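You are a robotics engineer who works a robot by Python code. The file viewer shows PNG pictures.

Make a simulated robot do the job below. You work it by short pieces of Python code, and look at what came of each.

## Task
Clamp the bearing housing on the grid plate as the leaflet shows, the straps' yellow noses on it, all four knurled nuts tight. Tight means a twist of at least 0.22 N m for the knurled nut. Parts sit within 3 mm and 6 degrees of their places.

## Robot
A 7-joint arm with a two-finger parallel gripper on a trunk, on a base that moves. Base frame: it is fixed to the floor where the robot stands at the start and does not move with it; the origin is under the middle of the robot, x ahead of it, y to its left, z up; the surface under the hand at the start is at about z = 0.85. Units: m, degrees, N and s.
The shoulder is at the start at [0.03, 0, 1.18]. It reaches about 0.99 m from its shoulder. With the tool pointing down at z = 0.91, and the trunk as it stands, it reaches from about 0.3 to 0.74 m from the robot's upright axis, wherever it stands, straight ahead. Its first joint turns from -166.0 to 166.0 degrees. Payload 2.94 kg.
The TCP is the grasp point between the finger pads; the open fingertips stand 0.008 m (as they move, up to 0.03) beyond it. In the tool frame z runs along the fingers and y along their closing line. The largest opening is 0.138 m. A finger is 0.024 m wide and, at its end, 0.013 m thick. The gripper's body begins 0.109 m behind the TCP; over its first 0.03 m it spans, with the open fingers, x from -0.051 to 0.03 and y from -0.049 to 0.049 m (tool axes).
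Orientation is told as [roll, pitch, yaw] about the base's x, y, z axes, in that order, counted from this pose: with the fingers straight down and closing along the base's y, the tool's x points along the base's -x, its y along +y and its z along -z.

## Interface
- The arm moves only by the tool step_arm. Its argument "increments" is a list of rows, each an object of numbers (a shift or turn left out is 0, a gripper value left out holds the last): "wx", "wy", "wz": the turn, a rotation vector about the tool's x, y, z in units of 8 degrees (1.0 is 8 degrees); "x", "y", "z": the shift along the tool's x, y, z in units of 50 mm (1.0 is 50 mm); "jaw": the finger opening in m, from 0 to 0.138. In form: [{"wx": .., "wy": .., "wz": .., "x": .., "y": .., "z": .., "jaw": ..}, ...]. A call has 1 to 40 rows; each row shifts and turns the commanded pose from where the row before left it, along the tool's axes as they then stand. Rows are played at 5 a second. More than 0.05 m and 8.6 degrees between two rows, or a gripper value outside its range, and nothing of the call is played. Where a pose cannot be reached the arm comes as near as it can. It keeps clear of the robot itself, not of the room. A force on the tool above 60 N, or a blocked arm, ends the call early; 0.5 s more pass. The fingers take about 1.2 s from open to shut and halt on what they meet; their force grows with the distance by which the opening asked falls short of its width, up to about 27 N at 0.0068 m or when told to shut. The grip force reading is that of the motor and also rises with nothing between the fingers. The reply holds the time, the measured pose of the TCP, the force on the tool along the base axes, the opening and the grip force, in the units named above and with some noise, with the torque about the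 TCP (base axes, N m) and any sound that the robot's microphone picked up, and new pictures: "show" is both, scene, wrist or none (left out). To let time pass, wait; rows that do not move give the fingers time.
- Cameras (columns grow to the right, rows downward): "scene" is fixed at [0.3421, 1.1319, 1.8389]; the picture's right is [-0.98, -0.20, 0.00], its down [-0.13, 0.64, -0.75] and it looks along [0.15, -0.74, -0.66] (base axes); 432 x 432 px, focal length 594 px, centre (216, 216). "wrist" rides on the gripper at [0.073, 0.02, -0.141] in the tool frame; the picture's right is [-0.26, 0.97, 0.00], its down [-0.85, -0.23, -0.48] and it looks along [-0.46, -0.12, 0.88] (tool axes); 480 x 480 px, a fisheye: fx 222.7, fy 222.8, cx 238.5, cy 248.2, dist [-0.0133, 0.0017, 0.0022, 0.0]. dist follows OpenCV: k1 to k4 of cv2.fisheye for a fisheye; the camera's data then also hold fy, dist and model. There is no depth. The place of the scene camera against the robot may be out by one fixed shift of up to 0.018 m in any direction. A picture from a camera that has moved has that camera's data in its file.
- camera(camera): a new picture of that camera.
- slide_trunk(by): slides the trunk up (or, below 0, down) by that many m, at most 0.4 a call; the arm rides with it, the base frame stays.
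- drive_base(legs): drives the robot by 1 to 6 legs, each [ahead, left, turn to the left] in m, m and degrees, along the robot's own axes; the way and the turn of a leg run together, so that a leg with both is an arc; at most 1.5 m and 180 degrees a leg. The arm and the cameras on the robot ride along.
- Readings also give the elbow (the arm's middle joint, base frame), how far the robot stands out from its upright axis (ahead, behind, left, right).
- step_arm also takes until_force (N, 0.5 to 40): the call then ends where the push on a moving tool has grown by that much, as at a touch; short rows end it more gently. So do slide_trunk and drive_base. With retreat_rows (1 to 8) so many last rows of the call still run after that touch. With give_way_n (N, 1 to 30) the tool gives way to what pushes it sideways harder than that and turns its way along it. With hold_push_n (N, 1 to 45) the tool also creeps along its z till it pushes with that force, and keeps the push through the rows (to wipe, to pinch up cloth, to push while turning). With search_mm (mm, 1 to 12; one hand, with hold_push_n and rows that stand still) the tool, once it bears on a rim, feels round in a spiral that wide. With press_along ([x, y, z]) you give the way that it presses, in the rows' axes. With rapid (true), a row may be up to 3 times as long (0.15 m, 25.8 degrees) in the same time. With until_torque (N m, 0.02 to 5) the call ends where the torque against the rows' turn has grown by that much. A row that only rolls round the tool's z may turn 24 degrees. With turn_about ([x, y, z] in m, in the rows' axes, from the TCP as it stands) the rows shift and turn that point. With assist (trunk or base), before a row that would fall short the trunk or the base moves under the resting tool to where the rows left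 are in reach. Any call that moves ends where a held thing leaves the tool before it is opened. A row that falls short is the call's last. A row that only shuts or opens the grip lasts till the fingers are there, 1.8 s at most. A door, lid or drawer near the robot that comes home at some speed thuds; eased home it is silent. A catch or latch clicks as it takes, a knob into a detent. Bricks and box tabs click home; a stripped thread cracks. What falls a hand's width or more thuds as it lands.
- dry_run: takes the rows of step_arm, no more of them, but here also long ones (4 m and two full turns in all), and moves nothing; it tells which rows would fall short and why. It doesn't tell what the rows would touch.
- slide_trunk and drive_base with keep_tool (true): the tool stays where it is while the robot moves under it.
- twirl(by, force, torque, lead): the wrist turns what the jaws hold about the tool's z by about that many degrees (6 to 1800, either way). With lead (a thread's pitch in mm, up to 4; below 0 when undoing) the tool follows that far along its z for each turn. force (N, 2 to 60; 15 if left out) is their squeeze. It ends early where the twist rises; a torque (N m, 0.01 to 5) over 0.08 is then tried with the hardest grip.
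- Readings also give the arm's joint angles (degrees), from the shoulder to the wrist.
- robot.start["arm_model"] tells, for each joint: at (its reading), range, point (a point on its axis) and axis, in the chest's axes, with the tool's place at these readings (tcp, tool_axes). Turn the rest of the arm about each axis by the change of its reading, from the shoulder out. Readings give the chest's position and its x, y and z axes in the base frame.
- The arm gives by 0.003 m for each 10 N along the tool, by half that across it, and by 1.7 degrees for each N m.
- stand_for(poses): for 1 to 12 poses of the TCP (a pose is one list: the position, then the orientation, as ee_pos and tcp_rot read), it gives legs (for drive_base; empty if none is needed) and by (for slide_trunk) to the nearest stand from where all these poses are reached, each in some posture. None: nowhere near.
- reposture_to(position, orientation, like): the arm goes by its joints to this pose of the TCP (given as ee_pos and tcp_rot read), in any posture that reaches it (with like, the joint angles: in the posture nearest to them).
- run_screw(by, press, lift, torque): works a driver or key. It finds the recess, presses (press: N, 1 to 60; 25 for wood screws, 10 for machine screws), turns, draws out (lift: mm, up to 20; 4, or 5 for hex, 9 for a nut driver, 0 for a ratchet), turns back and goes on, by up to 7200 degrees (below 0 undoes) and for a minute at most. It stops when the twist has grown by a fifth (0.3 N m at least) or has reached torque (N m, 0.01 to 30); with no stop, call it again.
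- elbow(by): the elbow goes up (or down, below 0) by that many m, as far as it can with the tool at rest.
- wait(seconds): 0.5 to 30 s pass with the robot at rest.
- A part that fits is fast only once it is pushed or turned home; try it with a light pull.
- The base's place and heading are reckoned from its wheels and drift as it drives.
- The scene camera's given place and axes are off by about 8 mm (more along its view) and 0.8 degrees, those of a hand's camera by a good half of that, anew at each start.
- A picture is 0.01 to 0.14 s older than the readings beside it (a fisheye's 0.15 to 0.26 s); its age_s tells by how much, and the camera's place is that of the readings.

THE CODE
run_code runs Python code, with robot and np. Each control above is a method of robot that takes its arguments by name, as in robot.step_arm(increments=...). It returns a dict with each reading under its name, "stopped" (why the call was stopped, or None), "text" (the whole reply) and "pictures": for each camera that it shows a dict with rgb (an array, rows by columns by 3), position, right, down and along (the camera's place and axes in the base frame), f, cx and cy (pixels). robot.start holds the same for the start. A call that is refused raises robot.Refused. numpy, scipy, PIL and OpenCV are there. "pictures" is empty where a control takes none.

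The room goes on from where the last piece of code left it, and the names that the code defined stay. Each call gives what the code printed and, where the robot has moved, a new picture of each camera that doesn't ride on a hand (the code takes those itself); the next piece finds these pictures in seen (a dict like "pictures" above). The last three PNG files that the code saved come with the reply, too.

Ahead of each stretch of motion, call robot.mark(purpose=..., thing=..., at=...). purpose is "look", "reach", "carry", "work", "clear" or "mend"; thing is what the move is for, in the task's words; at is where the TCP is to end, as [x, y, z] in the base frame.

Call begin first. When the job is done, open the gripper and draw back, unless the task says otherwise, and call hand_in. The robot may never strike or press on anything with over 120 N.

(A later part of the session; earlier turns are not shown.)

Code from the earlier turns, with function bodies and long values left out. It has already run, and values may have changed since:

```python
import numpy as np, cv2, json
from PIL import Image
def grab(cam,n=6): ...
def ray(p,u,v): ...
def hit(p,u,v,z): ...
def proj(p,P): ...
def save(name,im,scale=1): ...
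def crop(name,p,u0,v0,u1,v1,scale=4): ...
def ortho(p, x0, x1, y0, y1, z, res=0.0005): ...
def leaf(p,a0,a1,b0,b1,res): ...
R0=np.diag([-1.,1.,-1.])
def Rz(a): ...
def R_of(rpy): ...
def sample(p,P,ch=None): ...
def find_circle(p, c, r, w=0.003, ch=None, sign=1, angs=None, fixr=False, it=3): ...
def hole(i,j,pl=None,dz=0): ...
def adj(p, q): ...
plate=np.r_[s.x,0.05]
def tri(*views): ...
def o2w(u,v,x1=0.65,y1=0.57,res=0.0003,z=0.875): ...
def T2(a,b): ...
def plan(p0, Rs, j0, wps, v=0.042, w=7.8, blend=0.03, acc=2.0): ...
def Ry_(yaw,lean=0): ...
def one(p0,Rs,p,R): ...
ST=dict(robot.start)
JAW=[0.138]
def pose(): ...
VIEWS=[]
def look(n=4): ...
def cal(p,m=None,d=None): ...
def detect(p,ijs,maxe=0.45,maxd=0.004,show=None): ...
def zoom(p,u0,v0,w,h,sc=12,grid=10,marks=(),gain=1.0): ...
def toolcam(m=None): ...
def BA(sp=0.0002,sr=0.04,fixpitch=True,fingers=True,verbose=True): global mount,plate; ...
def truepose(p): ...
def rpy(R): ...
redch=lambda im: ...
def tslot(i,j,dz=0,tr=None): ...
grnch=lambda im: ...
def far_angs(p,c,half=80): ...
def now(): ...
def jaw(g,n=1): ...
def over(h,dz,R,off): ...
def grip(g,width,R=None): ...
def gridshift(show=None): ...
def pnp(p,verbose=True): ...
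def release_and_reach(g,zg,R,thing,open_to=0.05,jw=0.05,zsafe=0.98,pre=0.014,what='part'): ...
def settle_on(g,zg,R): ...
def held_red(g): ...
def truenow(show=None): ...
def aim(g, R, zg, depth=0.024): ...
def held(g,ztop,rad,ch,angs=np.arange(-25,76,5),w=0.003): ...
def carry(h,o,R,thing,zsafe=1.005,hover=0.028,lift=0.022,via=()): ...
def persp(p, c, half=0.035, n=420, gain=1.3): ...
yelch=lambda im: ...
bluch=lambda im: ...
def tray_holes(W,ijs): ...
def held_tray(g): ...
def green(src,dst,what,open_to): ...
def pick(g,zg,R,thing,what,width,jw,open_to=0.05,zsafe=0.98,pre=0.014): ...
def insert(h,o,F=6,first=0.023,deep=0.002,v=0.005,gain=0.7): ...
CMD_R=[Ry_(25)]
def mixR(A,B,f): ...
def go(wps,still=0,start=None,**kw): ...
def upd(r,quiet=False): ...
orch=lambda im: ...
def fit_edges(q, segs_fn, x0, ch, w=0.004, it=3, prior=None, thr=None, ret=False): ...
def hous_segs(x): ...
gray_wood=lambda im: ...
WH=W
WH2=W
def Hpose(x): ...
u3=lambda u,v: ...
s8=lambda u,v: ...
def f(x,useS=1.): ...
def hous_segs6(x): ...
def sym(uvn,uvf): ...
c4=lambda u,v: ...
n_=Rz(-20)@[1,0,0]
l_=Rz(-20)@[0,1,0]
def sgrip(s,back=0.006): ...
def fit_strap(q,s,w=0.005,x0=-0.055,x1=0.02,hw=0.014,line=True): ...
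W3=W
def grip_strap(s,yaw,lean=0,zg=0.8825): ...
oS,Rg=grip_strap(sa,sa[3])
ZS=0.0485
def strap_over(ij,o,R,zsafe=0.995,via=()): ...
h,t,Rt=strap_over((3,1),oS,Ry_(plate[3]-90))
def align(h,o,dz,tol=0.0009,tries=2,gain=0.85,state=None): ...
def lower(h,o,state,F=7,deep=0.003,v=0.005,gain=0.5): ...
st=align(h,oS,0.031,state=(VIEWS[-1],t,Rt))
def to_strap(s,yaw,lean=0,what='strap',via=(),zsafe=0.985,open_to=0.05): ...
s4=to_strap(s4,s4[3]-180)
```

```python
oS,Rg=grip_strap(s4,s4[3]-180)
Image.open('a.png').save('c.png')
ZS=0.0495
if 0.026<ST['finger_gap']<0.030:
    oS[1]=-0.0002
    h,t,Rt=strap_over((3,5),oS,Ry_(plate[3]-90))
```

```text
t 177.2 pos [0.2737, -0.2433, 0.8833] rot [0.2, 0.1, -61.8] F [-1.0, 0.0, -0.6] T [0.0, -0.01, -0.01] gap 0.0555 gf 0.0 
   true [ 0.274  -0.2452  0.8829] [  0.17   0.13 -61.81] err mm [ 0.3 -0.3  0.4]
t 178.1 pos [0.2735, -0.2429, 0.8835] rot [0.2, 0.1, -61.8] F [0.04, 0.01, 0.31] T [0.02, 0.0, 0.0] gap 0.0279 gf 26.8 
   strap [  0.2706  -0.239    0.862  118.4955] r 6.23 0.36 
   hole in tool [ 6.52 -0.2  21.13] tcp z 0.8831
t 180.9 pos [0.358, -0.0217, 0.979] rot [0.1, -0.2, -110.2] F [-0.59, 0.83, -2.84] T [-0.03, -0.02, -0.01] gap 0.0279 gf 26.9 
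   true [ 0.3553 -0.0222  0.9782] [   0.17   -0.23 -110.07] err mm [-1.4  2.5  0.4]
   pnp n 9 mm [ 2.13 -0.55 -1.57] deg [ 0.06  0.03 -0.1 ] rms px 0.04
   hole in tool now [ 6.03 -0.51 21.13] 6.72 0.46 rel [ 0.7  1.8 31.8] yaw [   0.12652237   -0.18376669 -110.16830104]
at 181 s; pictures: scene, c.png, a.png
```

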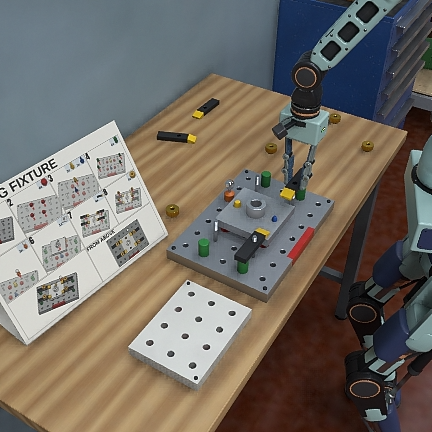

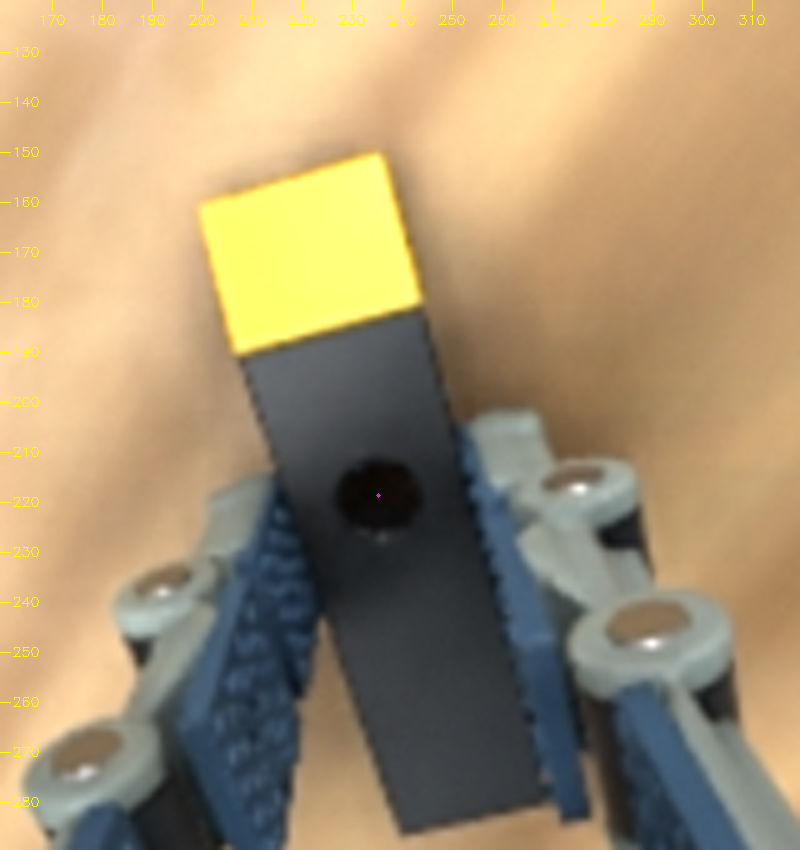

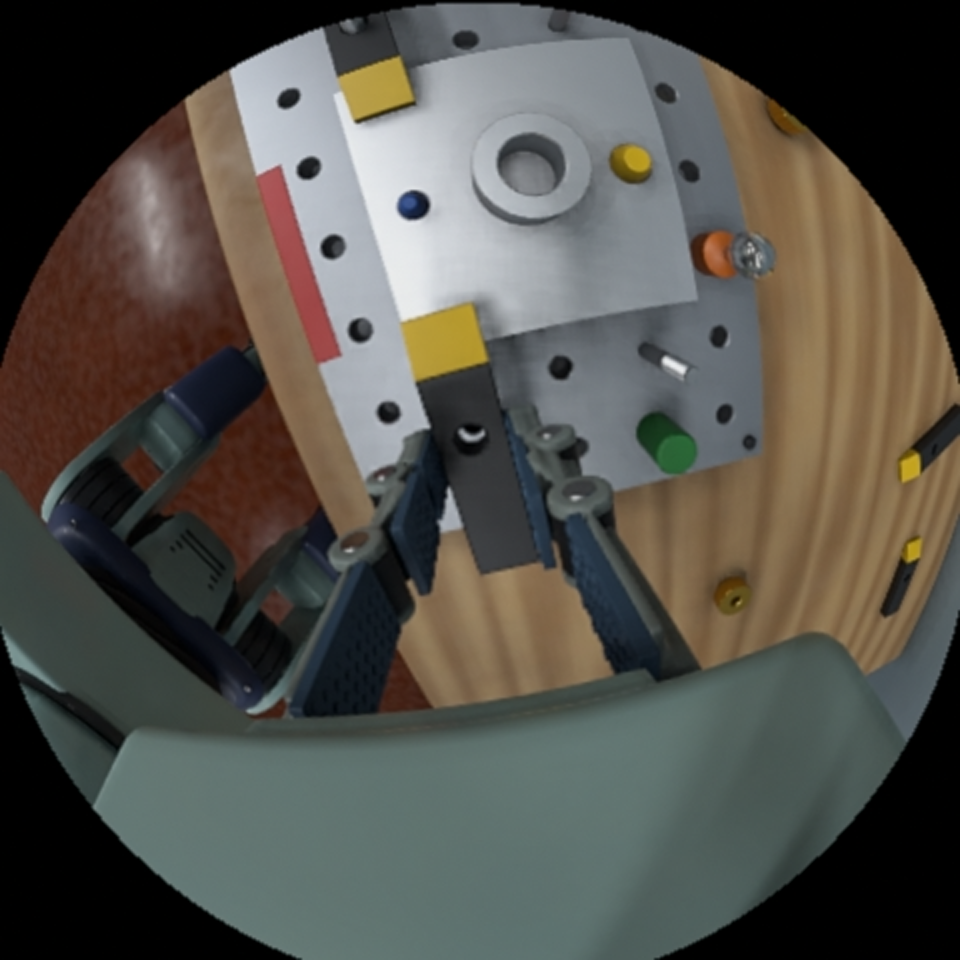

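```python
oS[0]=0.0063
st=align(h,oS,0.031,state=(VIEWS[-1],t,Rt))
rel=lower(h,oS,st)
save('a.png',VIEWS[-1]['rgb'],2)
t,Rt=now()
for az in(-50,-25,20,45):
  for z in(0.885,0.97):
    res=[]
    for r_ in(0.24,0.26,0.28,0.30,0.32):
        P=[r_*np.cos(np.radians(az)),r_*np.sin(np.radians(az)),z]
        res.append('ok' if robot.dry_run(increments=[one(t,Rt,P,Ry_(az-40))])['text'].startswith('every') else '--')
    print(az,z,res)
```

```text
t 181.9 pos [0.3561, -0.0235, 0.978] rot [0.1, -0.2, -110.2] F [0.13, 0.46, -3.02] T [0.0, 0.0, 0.05] gap 0.0279 gf 26.8 
   true [ 0.3542 -0.0241  0.978 ] [   0.14   -0.21 -110.16] err mm [-2.6  0.1  2.1]
   pnp n 9 mm [ 2.31 -0.61 -1.83] deg [ 0.03 -0.1   0.02] rms px 0.06
   rel [-0.2 -0.3 31.3]
t 184.3 pos [0.3567, -0.0237, 0.9474] rot [0.1, -0.2, -110.2] F [0.9, 1.2, -2.6] T [0.03, -0.01, 0.03] gap 0.0279 gf 26.3 STOP stopped in row 9: the force on the tool changed by as much as was aske
   true [ 0.3552 -0.0252  0.9455] [ 5.0000e-02 -2.4000e-01 -1.1008e+02] err mm [-1.5 -0.6  3.6]
   pnp n 9 mm [1.08 0.24 0.37] deg [ 0.09 -0.3  -0.05] rms px 0.2
rel [-0.4 -0.5  1. ]
-50 0.885 ['--', '--', '--', 'ok', 'ok']
-50 0.97 ['--', '--', '--', 'ok', 'ok']
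-25 0.885 ['--', '--', '--', 'ok', 'ok']
-25 0.97 ['--', '--', '--', 'ok', 'ok']
20 0.885 ['--', '--', '--', 'ok', 'ok']
20 0.97 ['--', '--', '--', 'ok', 'ok']
45 0.885 ['--', '--', '--', 'ok', 'ok']
45 0.97 ['--', '--', '--', 'ok', 'ok']
at 184 s; pictures: scene, a.png
```

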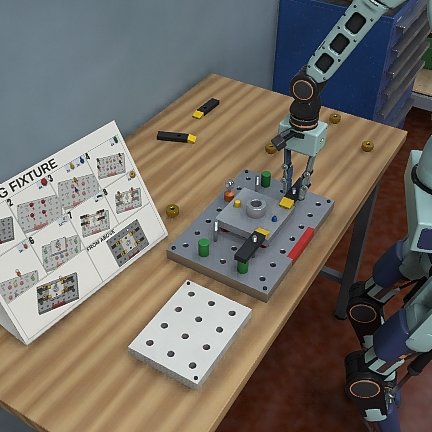

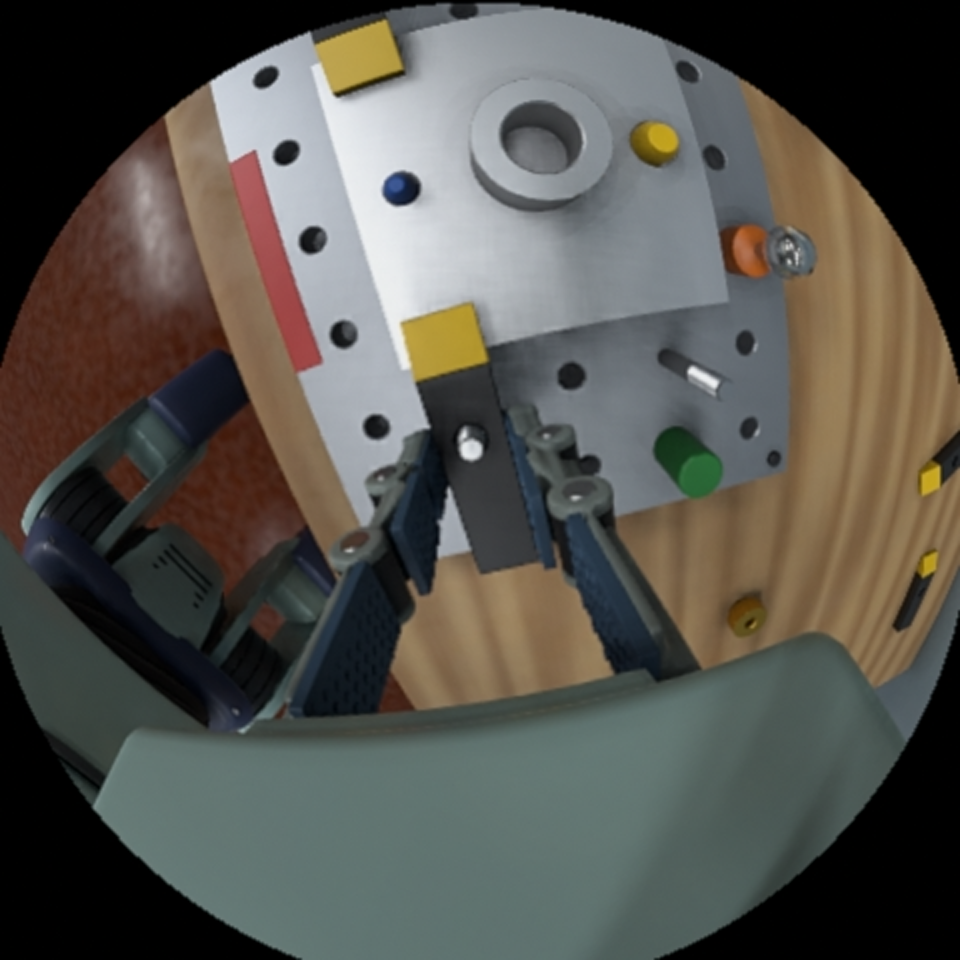

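```python
def rel_pose(P,R,a,l,head=-20):
    b=a*n_+l*l_; return Rz(-head)@(np.array(P)-b),Rz(-head)@R
s2=np.array([0.6719,-0.4703,0.862,68.]); s1=np.array([0.7126,-0.2993,0.862,182.4])
t,Rt=now()
def ok(P,R):
    r=robot.dry_run(increments=[one(t,Rt,P,R)])['text']; return 'ok' if r.startswith('every') else r[17:95]
for a,l in((0.072,-0.045),):
    for lean in(0,-8,-12,-16):
        R=Ry_(s2[3]-180,-lean); 
        print('st2 lean',-lean,[ok(*rel_pose(aim(sgrip(s2),R,z,0.026),R,a,l)) for z in(0.8825,0.98)])
    for yaw in(2.4,-177.6):
        R=Ry_(yaw); print('st1',yaw,[ok(*rel_pose(aim(sgrip(s1),R,z,0.026),R,a,l)) for z in(0.8825,0.98)])
    for nm,P in(('nutD',[0.166,-0.360,0.885]),('nutD up',[0.166,-0.360,1.0]),('stud35',hole(3,5,dz=0.085)),('stud35 up',hole(3,5,dz=0.125))):
        P2,_=rel_pose(P,R0,a,l); az=np.degrees(np.arctan2(P2[1],P2[0]))
        rows=[one(t,Rt,P2,Ry_(az-60))]+[dict(wz=20/8)]*5+[dict(wz=-20/8)]*16
        print(nm,np.round(P2,3),robot.dry_run(increments=rows)['text'][:200])
```

```text
st2 lean 0 ['ok', ' row 1 (row 1: the arm is stretched; short by 0.005 m and 0.0 degrees; the las']
st2 lean 8 ['ok', 'ok']
st2 lean 12 ['ok', 'ok']
st2 lean 16 ['ok', 'ok']
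st1 2.4 ['ok', 'ok']
st1 -177.6 ['ok', 'ok']
nutD [ 0.207 -0.237  0.885] every row is in reach
nutD up [ 0.207 -0.237  1.   ] every row is in reach
stud35 [0.271 0.15  0.959] every row is in reach
stud35 up [0.271 0.15  0.999] every row is in reach
at 184 s; pictures: scene
```

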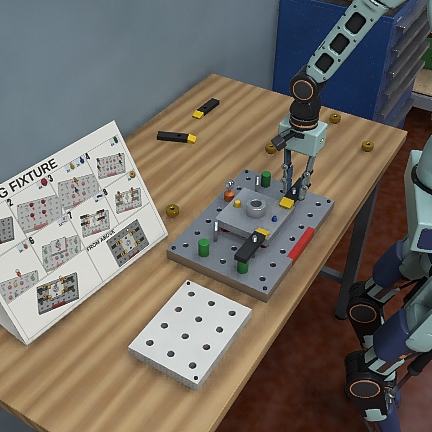

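```python
t,Rt=now()
robot.mark(purpose='clear',thing='strap',at=[round(float(t[0]),3),round(float(t[1]),3),1.0])
upd(robot.step_arm(increments=[dict(z=0.02),dict(jaw=0.052)])); JAW[0]=0.052
t,Rt=now(); go([([t[0],t[1],1.0],None,None)])
robot.mark(purpose='reach',thing='strap',at=[0.67,-0.476,0.883])
r=upd(robot.drive_base(legs=[[0.0634,-0.0571,-20.0]])); print(r['text'])
W=look(); save('a.png',W['rgb'],2)
```

```text
t 185.1 pos [0.357, -0.0244, 0.9461] rot [0.1, -0.2, -110.2] F [1.1, 0.1, 0.0] T [0.01, 0.03, -0.01] gap 0.0516 gf 0.0 
t 186.1 pos [0.3557, -0.0258, 1.0003] rot [0.2, -0.1, -110.1] F [-0.3, 0.4, 0.6] T [-0.01, 0.0, 0.04] gap 0.0516 gf 0.1 
   true [ 0.3538 -0.0256  0.9998] [   0.22   -0.14 -110.21] err mm [-1.1 -0.7 -0.2]
t 187.7 pos [0.3806, -0.2093, 1.0002] rot [0.1, -0.2, -129.7] F [0.7, 0.0, 0.2] T [0.0, -0.04, 0.02] gap 0.0516 gf 0.0 
clock: 187.7
ee_pos: [0.3806, -0.2093, 1.0002]
tcp_rot: [0.1, -0.2, -129.7]
wrist_force: [0.7, 0.0, 0.2]
torque: [0.0, -0.04, 0.02]
finger_gap: 0.0516
gripper_force: 0.0
joint angles: [-18.2, 9.6, -23.8, 134.1, 6.0, 37.3, 100.0]
elbow: [0.1705, -0.094, 1.5315]
trunk travel left (down, up): [-0.4, 0.053]
robot x, y, heading: [0.0504, -0.066, -19.8]
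stands out: [0.422, 0.283, 0.283, 0.283]
chest position: [0.0533, -0.0682, 1.1806]
chest axes: [[0.9424, -0.3345, 0.0001], [0.3345, 0.9424, -0.0001], [0.0, 0.0002, 1.0]]
at 188 s; pictures: scene, a.png
```

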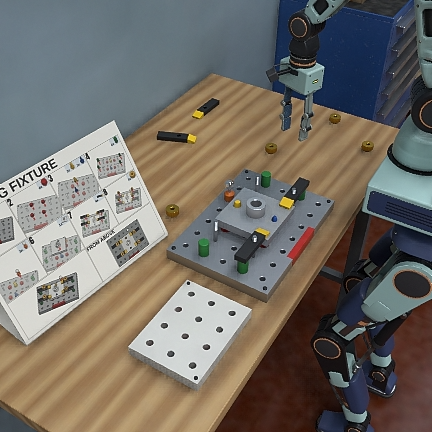

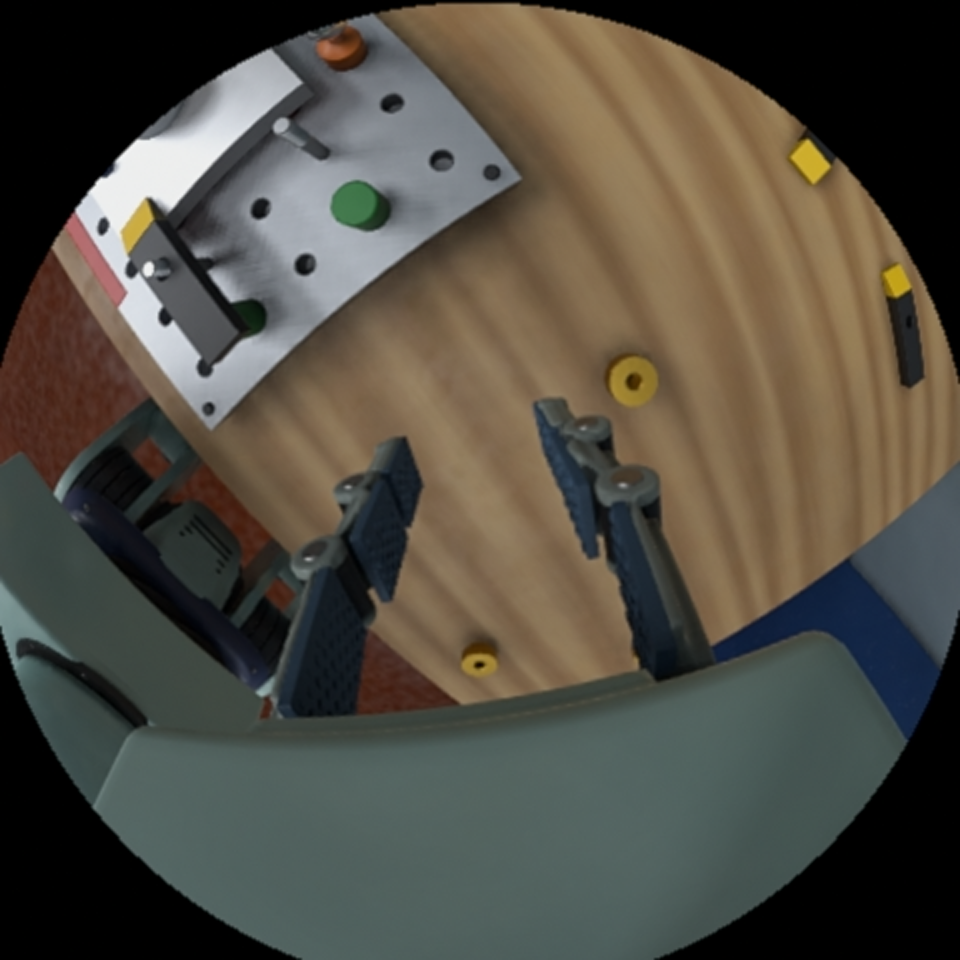

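```python
q=cal(W)
for ij in[(0,5),(0,6),(2,5),(2,6)]:
    c,r_,e_=find_circle(q,hole(*ij),0.0068,w=0.006); c,r_,e_=find_circle(q,c,0.0068,w=0.003); print(ij,np.round((c-hole(*ij))*1e3,1),round(r_*1e3,1),round(e_,2))
CMD_R[0]=Rz(-19.55)@CMD_R[0]
R=Ry_(s2[3]-180,7); t,Rt=now()
print([ok(aim(sgrip(s2),R,z,0.026),R) for z in(0.8825,0.93,0.98)])
```

```text
(0, 5) [-2.7  0.3  0. ] 6.7 0.16
(0, 6) [-2.4  0.2  0. ] 6.9 0.15
(2, 5) [-2.8  0.   0. ] 6.9 0.15
(2, 6) [-2.5 -0.   0. ] 6.9 0.15
['ok', 'ok', 'ok']
at 188 s; pictures: scene
```

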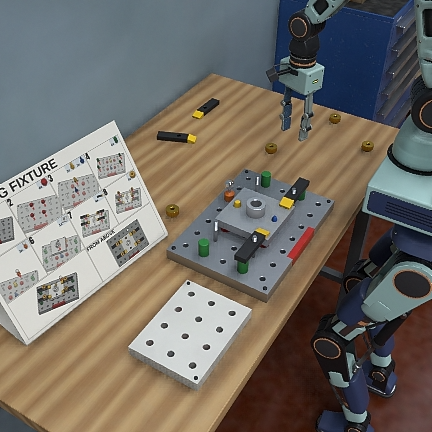

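```python
plate[0]-=0.002; s2[0]-=0.002; s1[0]-=0.002
a=aim(sgrip(s2),R,0.8825,0.026)
go([([a[0]-0.02,a[1]+0.015,0.96],R,0.056),(a+[0,0,0.042],R,0.056,0.7)],still=3,blend=0.025)
W=look(); s2,uv=fit_strap(cal(W),s2,w=0.006); save('b.png',zoom(W,140,100,200,200,4,marks=[uv],gain=1.4))
```

```text
t 190.7 pos [0.669, -0.4704, 0.9256] rot [0.2, -7.0, -112.3] F [0.28, -0.08, -0.24] T [-0.01, 0.05, 0.02] gap 0.0554 gf 0.0 
   true [ 0.6678 -0.4721  0.9257] [   0.26   -6.92 -112.31] err mm [-1.   0.8  1.2]
   strap [ 0.6739 -0.4707  0.862  68.22  ] r 6.42 0.25 edge at -15.3 inl 16
at 191 s; pictures: scene, b.png
```

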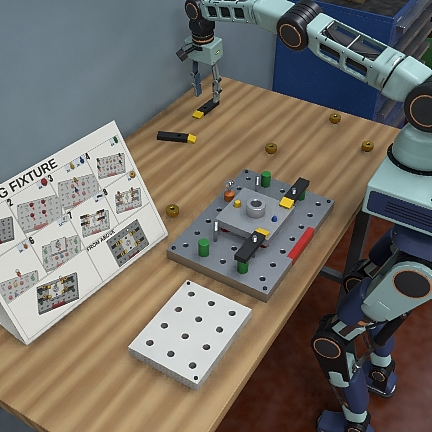

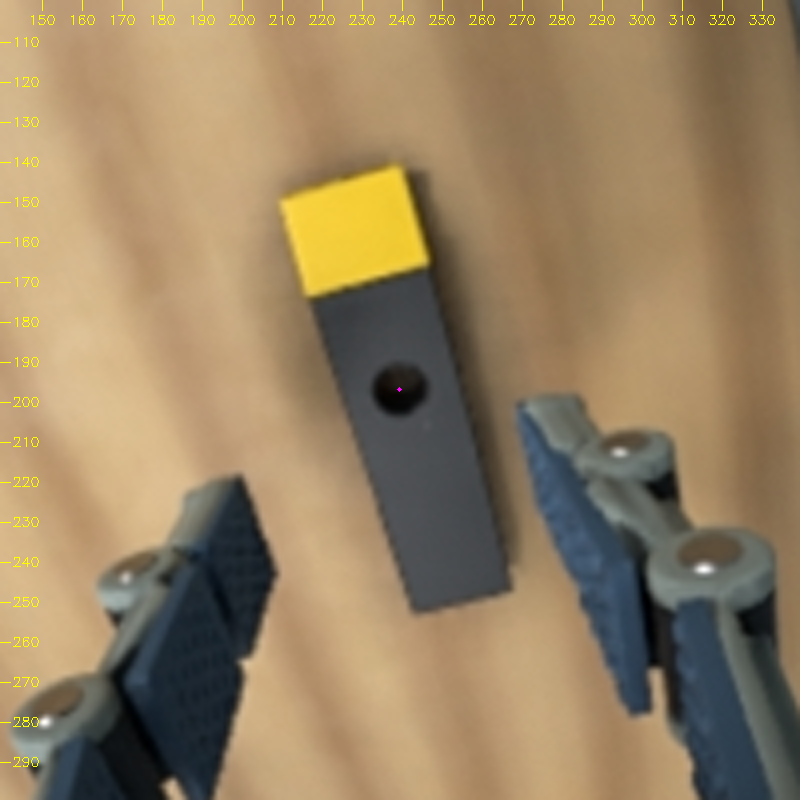

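```python
oS,Rg=grip_strap(s2,s2[3]-180,7,zg=0.8833)
Image.open('a.png').save('c.png')
if 0.026<ST['finger_gap']<0.030:
    oS[1]=-0.0002
    t,Rt=now()
    h=hole(1,5,dz=ZS); R=Ry_(plate[3]-90,7); fin=h-R@oS; e_=fin+[0,0,0.033]
    robot.mark(purpose='carry',thing='strap',at=[round(float(a),3) for a in fin])
    go([(t+[0,0,0.012],None,None,0.35),(t+[-0.02,0.03,0.08],None,None),([e_[0],e_[1]-0.06,0.995],R,None),([e_[0],e_[1],0.995],R,None),(e_,R,None,0.7)],still=3,blend=0.025)
    W,t,Rt=truenow(); q=cal(W,None,W['d'])
    c,r_,e_=find_circle(q,t+Rt@oS,0.0064,w=0.002); print('   hole in tool now',np.round(Rt.T@(c-t)*1e3,2),round(r_*1e3,2),round(e_,2),'rel',np.round((t+Rt@oS-h)*1e3,1),'yaw',rpy(Rt))
    save('a.png',W['rgb'],2)
```

```text
t 192.4 pos [0.6735, -0.4736, 0.8834] rot [-0.1, -7.3, -111.7] F [-0.3, 0.3, 0.3] T [0.01, -0.02, -0.01] gap 0.0554 gf 0.0 
   true [ 0.6728 -0.4736  0.8838] [  -0.19   -7.28 -111.74] err mm [ 0.7 -0.4  0.5]
t 193.3 pos [0.6737, -0.4736, 0.8834] rot [-0.1, -7.3, -111.7] F [-0.22, 0.15, 0.16] T [0.0, -0.03, 0.0] gap 0.028 gf 26.5 
   strap [ 0.6735 -0.4701  0.862  68.22  ] r 6.44 0.27 
   hole in tool [ 6.21 -0.64 21.3 ] tcp z 0.8839
t 197.0 pos [0.4511, -0.0546, 0.9765] rot [-0.2, -7.0, -110.2] F [-0.05, 0.17, -3.35] T [0.04, 0.0, -0.04] gap 0.028 gf 27.1 
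   true [ 0.4504 -0.055   0.9773] [  -0.16   -7.08 -110.1 ] err mm [ 0.7  1.1 -1.3]
   pnp n 7 mm [-2.18 -0.01 -1.56] deg [ 0.08 -0.4  -0.02] rms px 0.2
   hole in tool now [ 6.63 -0.49 21.25] 6.79 0.34 rel [-1.4  1.1 30.1] yaw [   0.1914312    -6.87177614 -110.16002647]
at 197 s; pictures: scene, c.png, a.png
```

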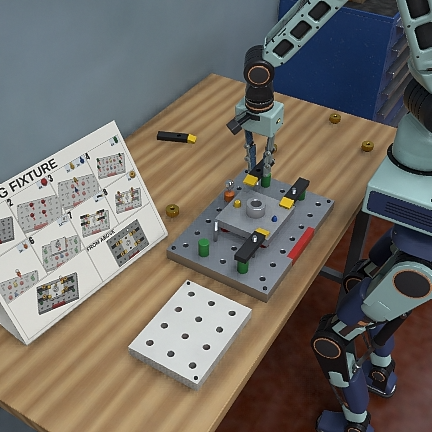

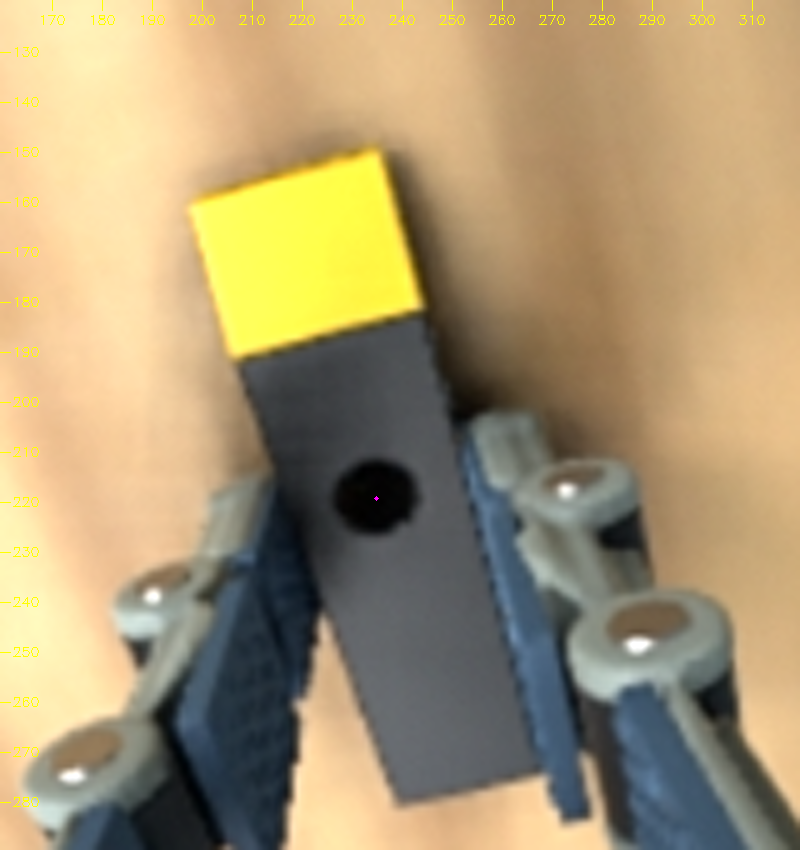

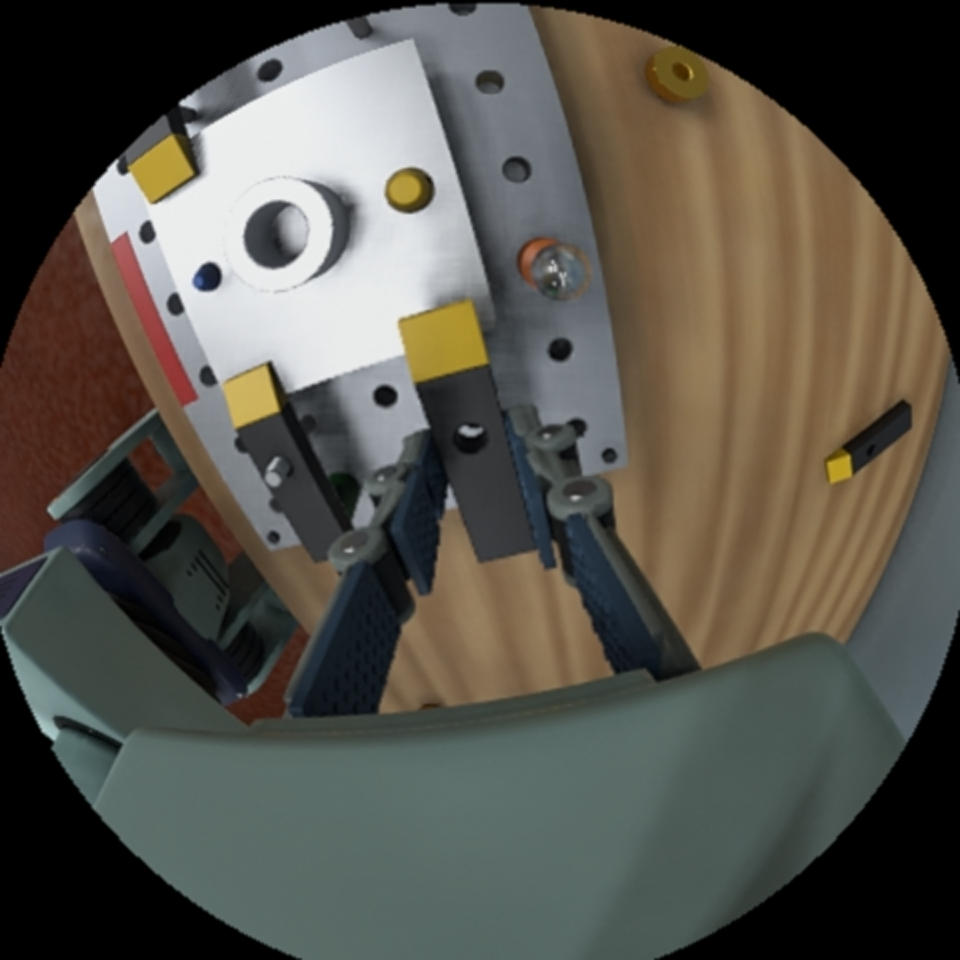

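```python
oS=np.array([0.0064,-0.0003,0.0213])
st=align(h,oS,0.030,state=(VIEWS[-1],t,Rt))
rel=lower(h,oS,st)
save('a.png',VIEWS[-1]['rgb'],2)
t,Rt=now()
for yaw in(-177.6,2.4):
    R=Ry_(yaw); a=aim(sgrip(s1),R,0.98,0.026); R2=Ry_(yaw+67.6); b=hole(1,1,dz=0.12)
    print(yaw,robot.dry_run(increments=[one(t,Rt,t+[0,0,0.04],Rt),one(t+[0,0,0.04],Rt,a,R),one(a,R,a-[0,0,0.098],R),one(a-[0,0,0.098],R,a,R),one(a,R,b,R2)])['text'][:200])
print(ST['joint angles'])
```

```text
t 198.1 pos [0.4528, -0.0561, 0.978] rot [-0.1, -7.2, -110.2] F [-0.09, -0.01, -3.14] T [0.03, -0.01, 0.03] gap 0.028 gf 27.3 
   true [ 0.4517 -0.0555  0.9775] [  -0.16   -7.16 -110.1 ] err mm [2.2 0.6 1.9]
   few holes 5
   rel [ 1.8  0.7 31.9]
t 199.2 pos [0.4527, -0.0562, 0.9754] rot [-0.1, -7.2, -110.2] F [-0.05, -0.09, -3.31] T [0.02, -0.02, -0.01] gap 0.028 gf 27.0 
   true [ 0.4498 -0.0574  0.9744] [  -0.17   -7.19 -110.19] err mm [-0.3 -1.3 -1.3]
   pnp n 7 mm [-0.53  0.37  0.04] deg [ 0.09 -0.37  0.17] rms px 0.25
   rel [-0.4 -0.8 28.8]
t 201.6 pos [0.4521, -0.057, 0.9474] rot [-0.2, -7.2, -110.2] F [0.3, -0.5, -2.9] T [-0.01, 0.0, 0.02] gap 0.028 gf 27.1 STOP stopped in row 8: the force on the tool changed by as much as was aske
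   true [ 0.4511 -0.0579  0.9482] [  -0.17   -7.18 -110.13] err mm [ 1.6 -1.2  5.5]
   few holes 5
rel [ 1.2 -1.6  2.5]
-177.6 every row is in reach
2.4 every row is in reach
[-43.8, 24.3, -18.8, 125.2, 2.3, 35.1, 115.0]
at 202 s; pictures: scene, a.png
```

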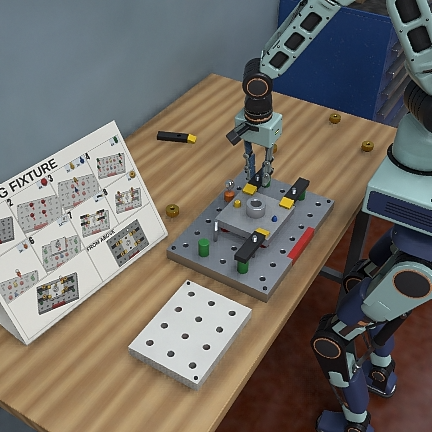

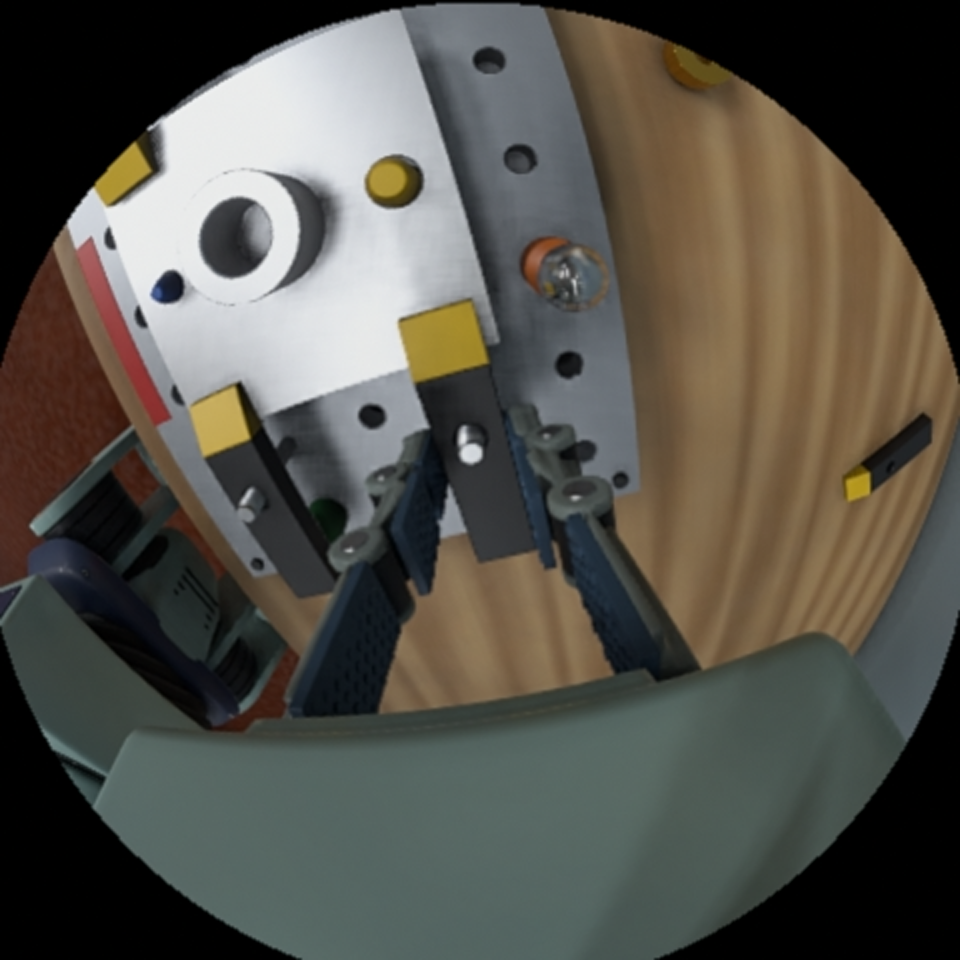

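```python
s1=to_strap(s1,s1[3]-180,zsafe=0.99)
```

```text
t 202.4 pos [0.4509, -0.0571, 0.947] rot [-0.2, -7.2, -110.2] F [0.3, 0.5, -0.6] T [0.0, -0.01, -0.04] gap 0.0496 gf 0.0 
t 206.9 pos [0.7159, -0.2976, 0.9247] rot [0.0, -0.1, 2.3] F [0.04, -0.2, -0.63] T [0.01, 0.04, -0.02] gap 0.0556 gf 0.0 
   true [ 0.7153 -0.2994  0.9237] [ 0.04 -0.06  2.45] err mm [-1.3 -0.4 -0.8]
   strap [  0.7155  -0.3004   0.862  182.5902] r 6.43 0.18 edge at 14.2 inl 20
at 207 s; pictures: scene, b.png
```

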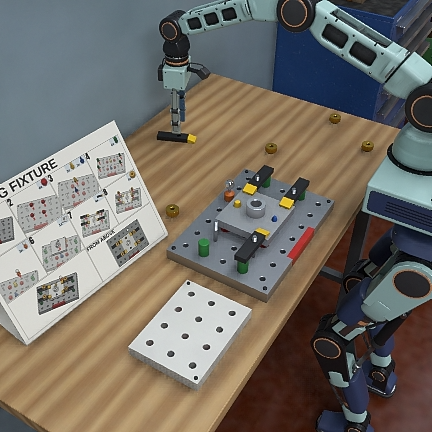

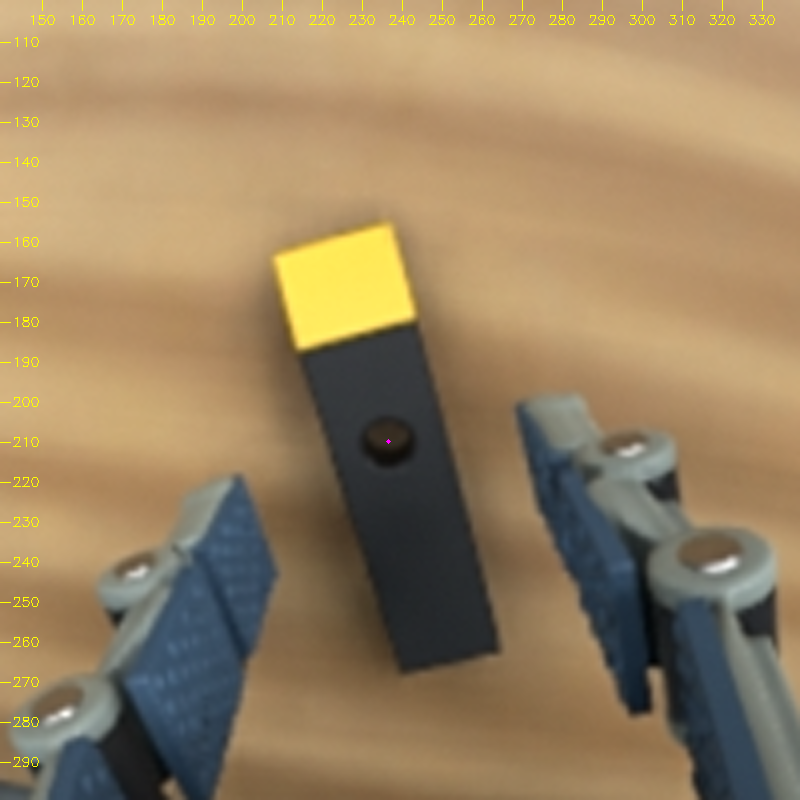

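```python
oS,Rg=grip_strap(s1,s1[3]-180)
Image.open('a.png').save('c.png')
if 0.026<ST['finger_gap']<0.030:
    oS[1]=-0.0003
    t,Rt=now()
    h=hole(1,1,dz=ZS); R=Ry_(plate[3]+90); fin=h-R@oS; e_=fin+[0,0,0.033]
    robot.mark(purpose='carry',thing='strap',at=[round(float(a),3) for a in fin])
    go([(t+[0,0,0.012],None,None,0.35),(t+[-0.03,0.03,0.11],Ry_(10),None),([e_[0],e_[1],0.997],R,None),(e_,R,None,0.7)],still=3,blend=0.025)
    W,t,Rt=truenow(show='a.png'); q=cal(W,None,W['d'])
    c,r_,e_=find_circle(q,t+Rt@oS,0.0064,w=0.002); print('   hole in tool now',np.round(Rt.T@(c-t)*1e3,2),round(r_*1e3,2),round(e_,2),'rel',np.round((t+Rt@oS-h)*1e3,1),'yaw',rpy(Rt))
```

```text
t 208.2 pos [0.7216, -0.2995, 0.8832] rot [0.0, -0.1, 2.3] F [0.2, 0.0, -0.1] T [-0.03, 0.01, -0.03] gap 0.0556 gf 0.1 
   true [ 0.7214 -0.3005  0.8838] [ 0.09 -0.1   2.39] err mm [ 0.8 -0.5  1.3]
t 209.2 pos [0.7215, -0.2992, 0.8831] rot [0.3, -0.2, 2.5] F [-0.24, 0.27, 0.07] T [0.08, 0.01, -0.01] gap 0.0283 gf 26.6 
   strap [  0.717   -0.3009   0.862  182.5902] r 6.48 0.2 
   hole in tool [ 4.92  0.05 21.71] tcp z 0.8837
t 213.1 pos [0.5205, 0.1405, 0.9753] rot [-0.1, -0.1, 70.1] F [0.1, 0.12, -3.55] T [-0.01, 0.01, 0.01] gap 0.0283 gf 26.4 
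   true [0.5191 0.1408 0.974 ] [-7.000e-02  3.000e-02  7.026e+01] err mm [-1.4  0.8 -4.5]
   pnp n 10 mm [-2.12 -0.47 -0.1 ] deg [-0.09 -0.13 -0.17] rms px 0.11
   hole in tool now [ 4.59  0.44 21.71] 6.91 0.37 rel [-3.5  0.3 28.4] yaw [-0.22973269  0.07067297 70.0880513 ]
at 213 s; pictures: scene, c.png, a.png
```

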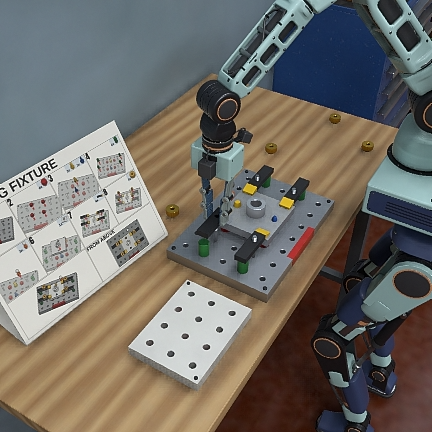

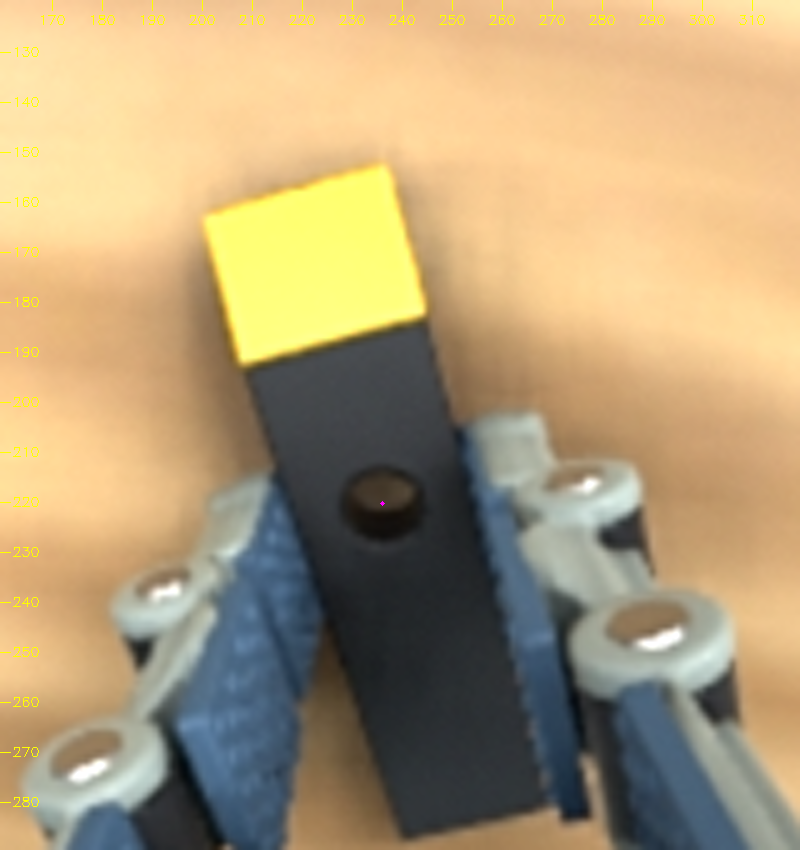

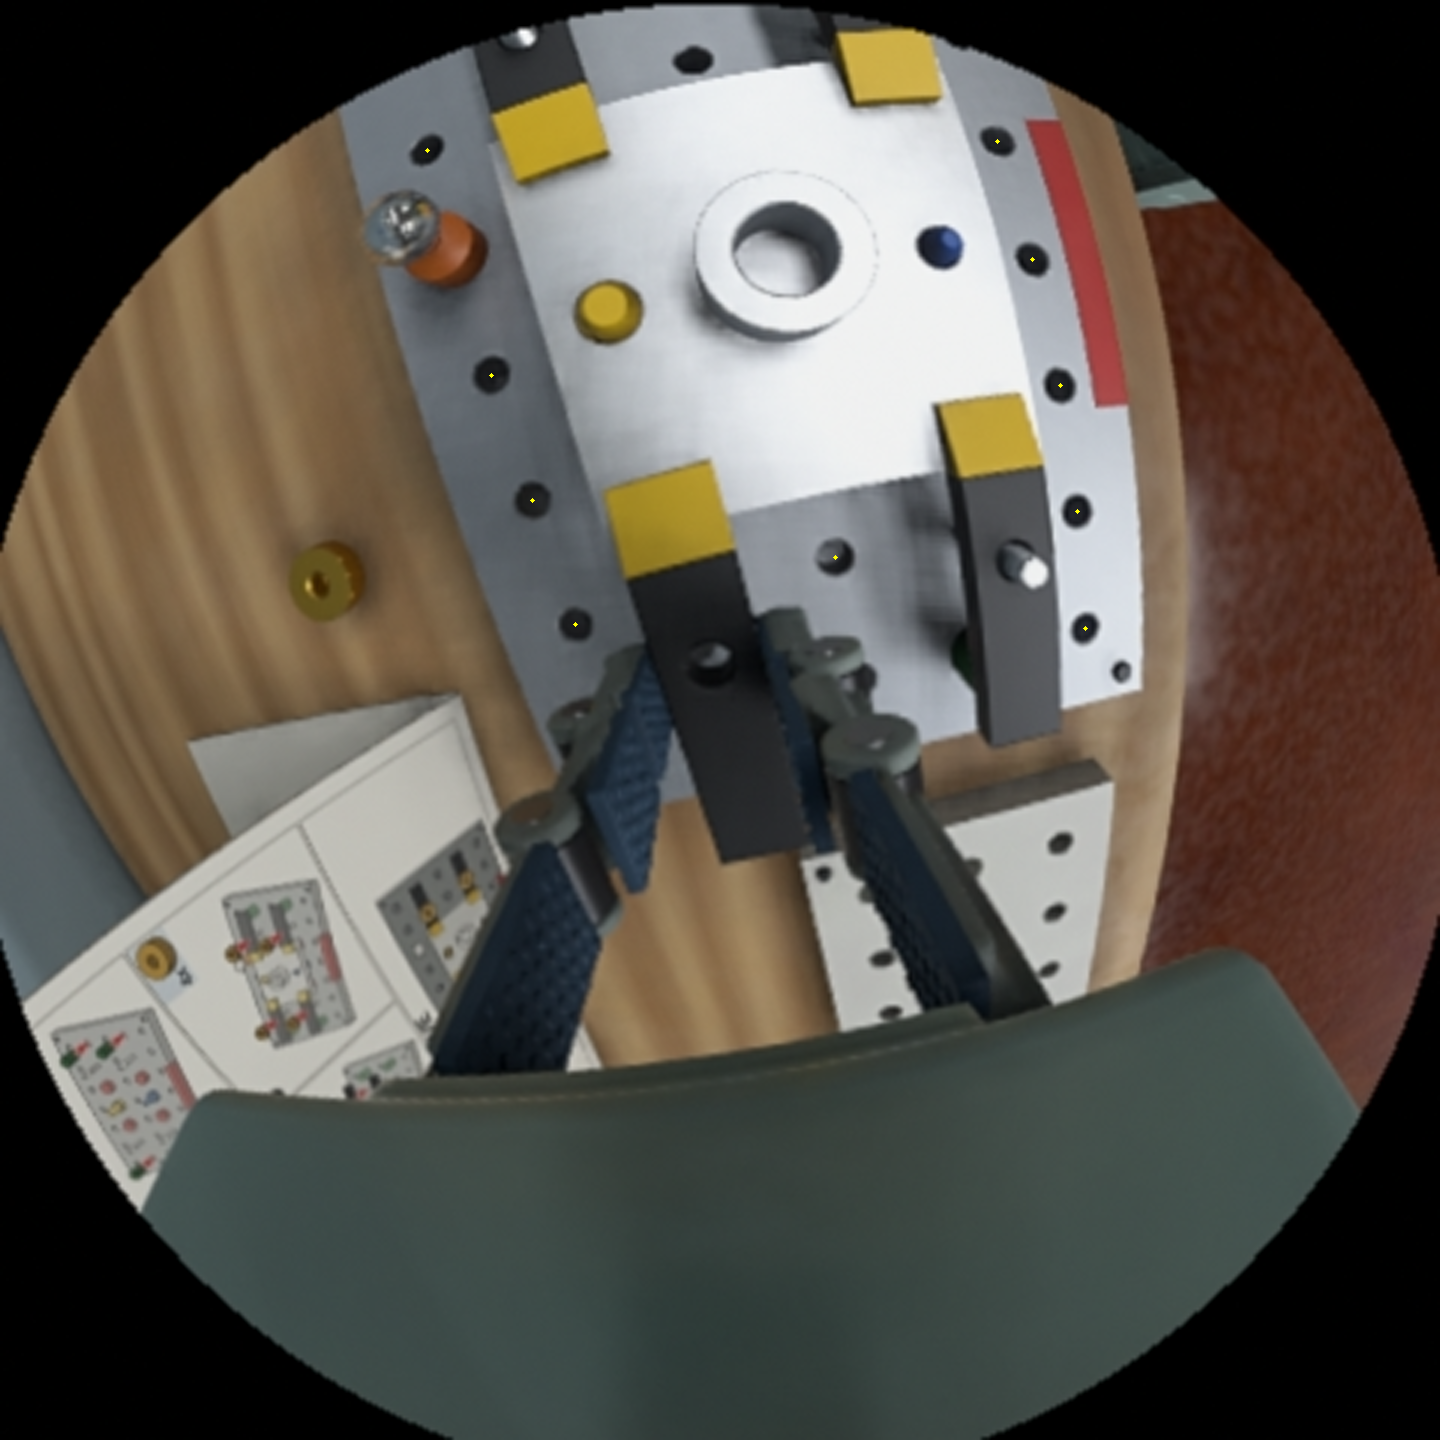

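```python
oS=np.array([0.0048,0.0001,0.0217])
st=align(h,oS,0.030,state=(VIEWS[-1],t,Rt))
rel=lower(h,oS,st)
save('a.png',VIEWS[-1]['rgb'],2)
WA=VIEWS[-1]
# nuts, from pictures at hand
def nutview(p,c,sc=1):
    q=cal(p,None,p.get('d')) ; return persp(q,c,half=0.03,n=300,gain=1.2)
nA=np.array([0.65,0.03,0.86]); nB=np.array([0.442,-0.293,0.86]); nC=np.array([0.266,-0.492,0.86]); nD=np.array([0.166,-0.358,0.86])
save('b.png',np.vstack([np.hstack([nutview(WA,nA),nutview(VIEWS[-3],nA),nutview(W3,nB),nutview(WH,nB)]),np.hstack([nutview(WH,nC),nutview(WH2,nC),nutview(WH,nD),nutview(WH2,nD)])]))
```

```text
t 214.2 pos [0.5236, 0.1416, 0.9775] rot [-0.1, -0.1, 70.1] F [-0.05, 0.07, -3.29] T [0.01, -0.01, -0.01] gap 0.0283 gf 27.2 
   true [0.5239 0.1414 0.9785] [-8.000e-02  3.000e-02  7.016e+01] err mm [3.7 1.5 3.1]
   pnp n 10 mm [-2.46 -0.96 -1.8 ] deg [-0.04 -0.05 -0.1 ] rms px 0.11
   rel [ 0.7  0.6 31.3]
t 216.7 pos [0.5239, 0.1403, 0.9474] rot [-0.1, -0.1, 70.1] F [0.0, 0.6, -2.3] T [-0.02, -0.01, 0.03] gap 0.0283 gf 27.0 STOP stopped in row 9: the force on the tool changed by as much as was aske
   true [0.5219 0.1409 0.9471] [-1.50e-01  6.00e-02  7.01e+01] err mm [0.8 0.8 4.6]
   pnp n 8 mm [-2.1  -0.86 -0.24] deg [-0.04 -0.11 -0.08] rms px 0.12
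rel [-0.9  0.3  1.4]
at 217 s; pictures: scene, a.png, b.png
```

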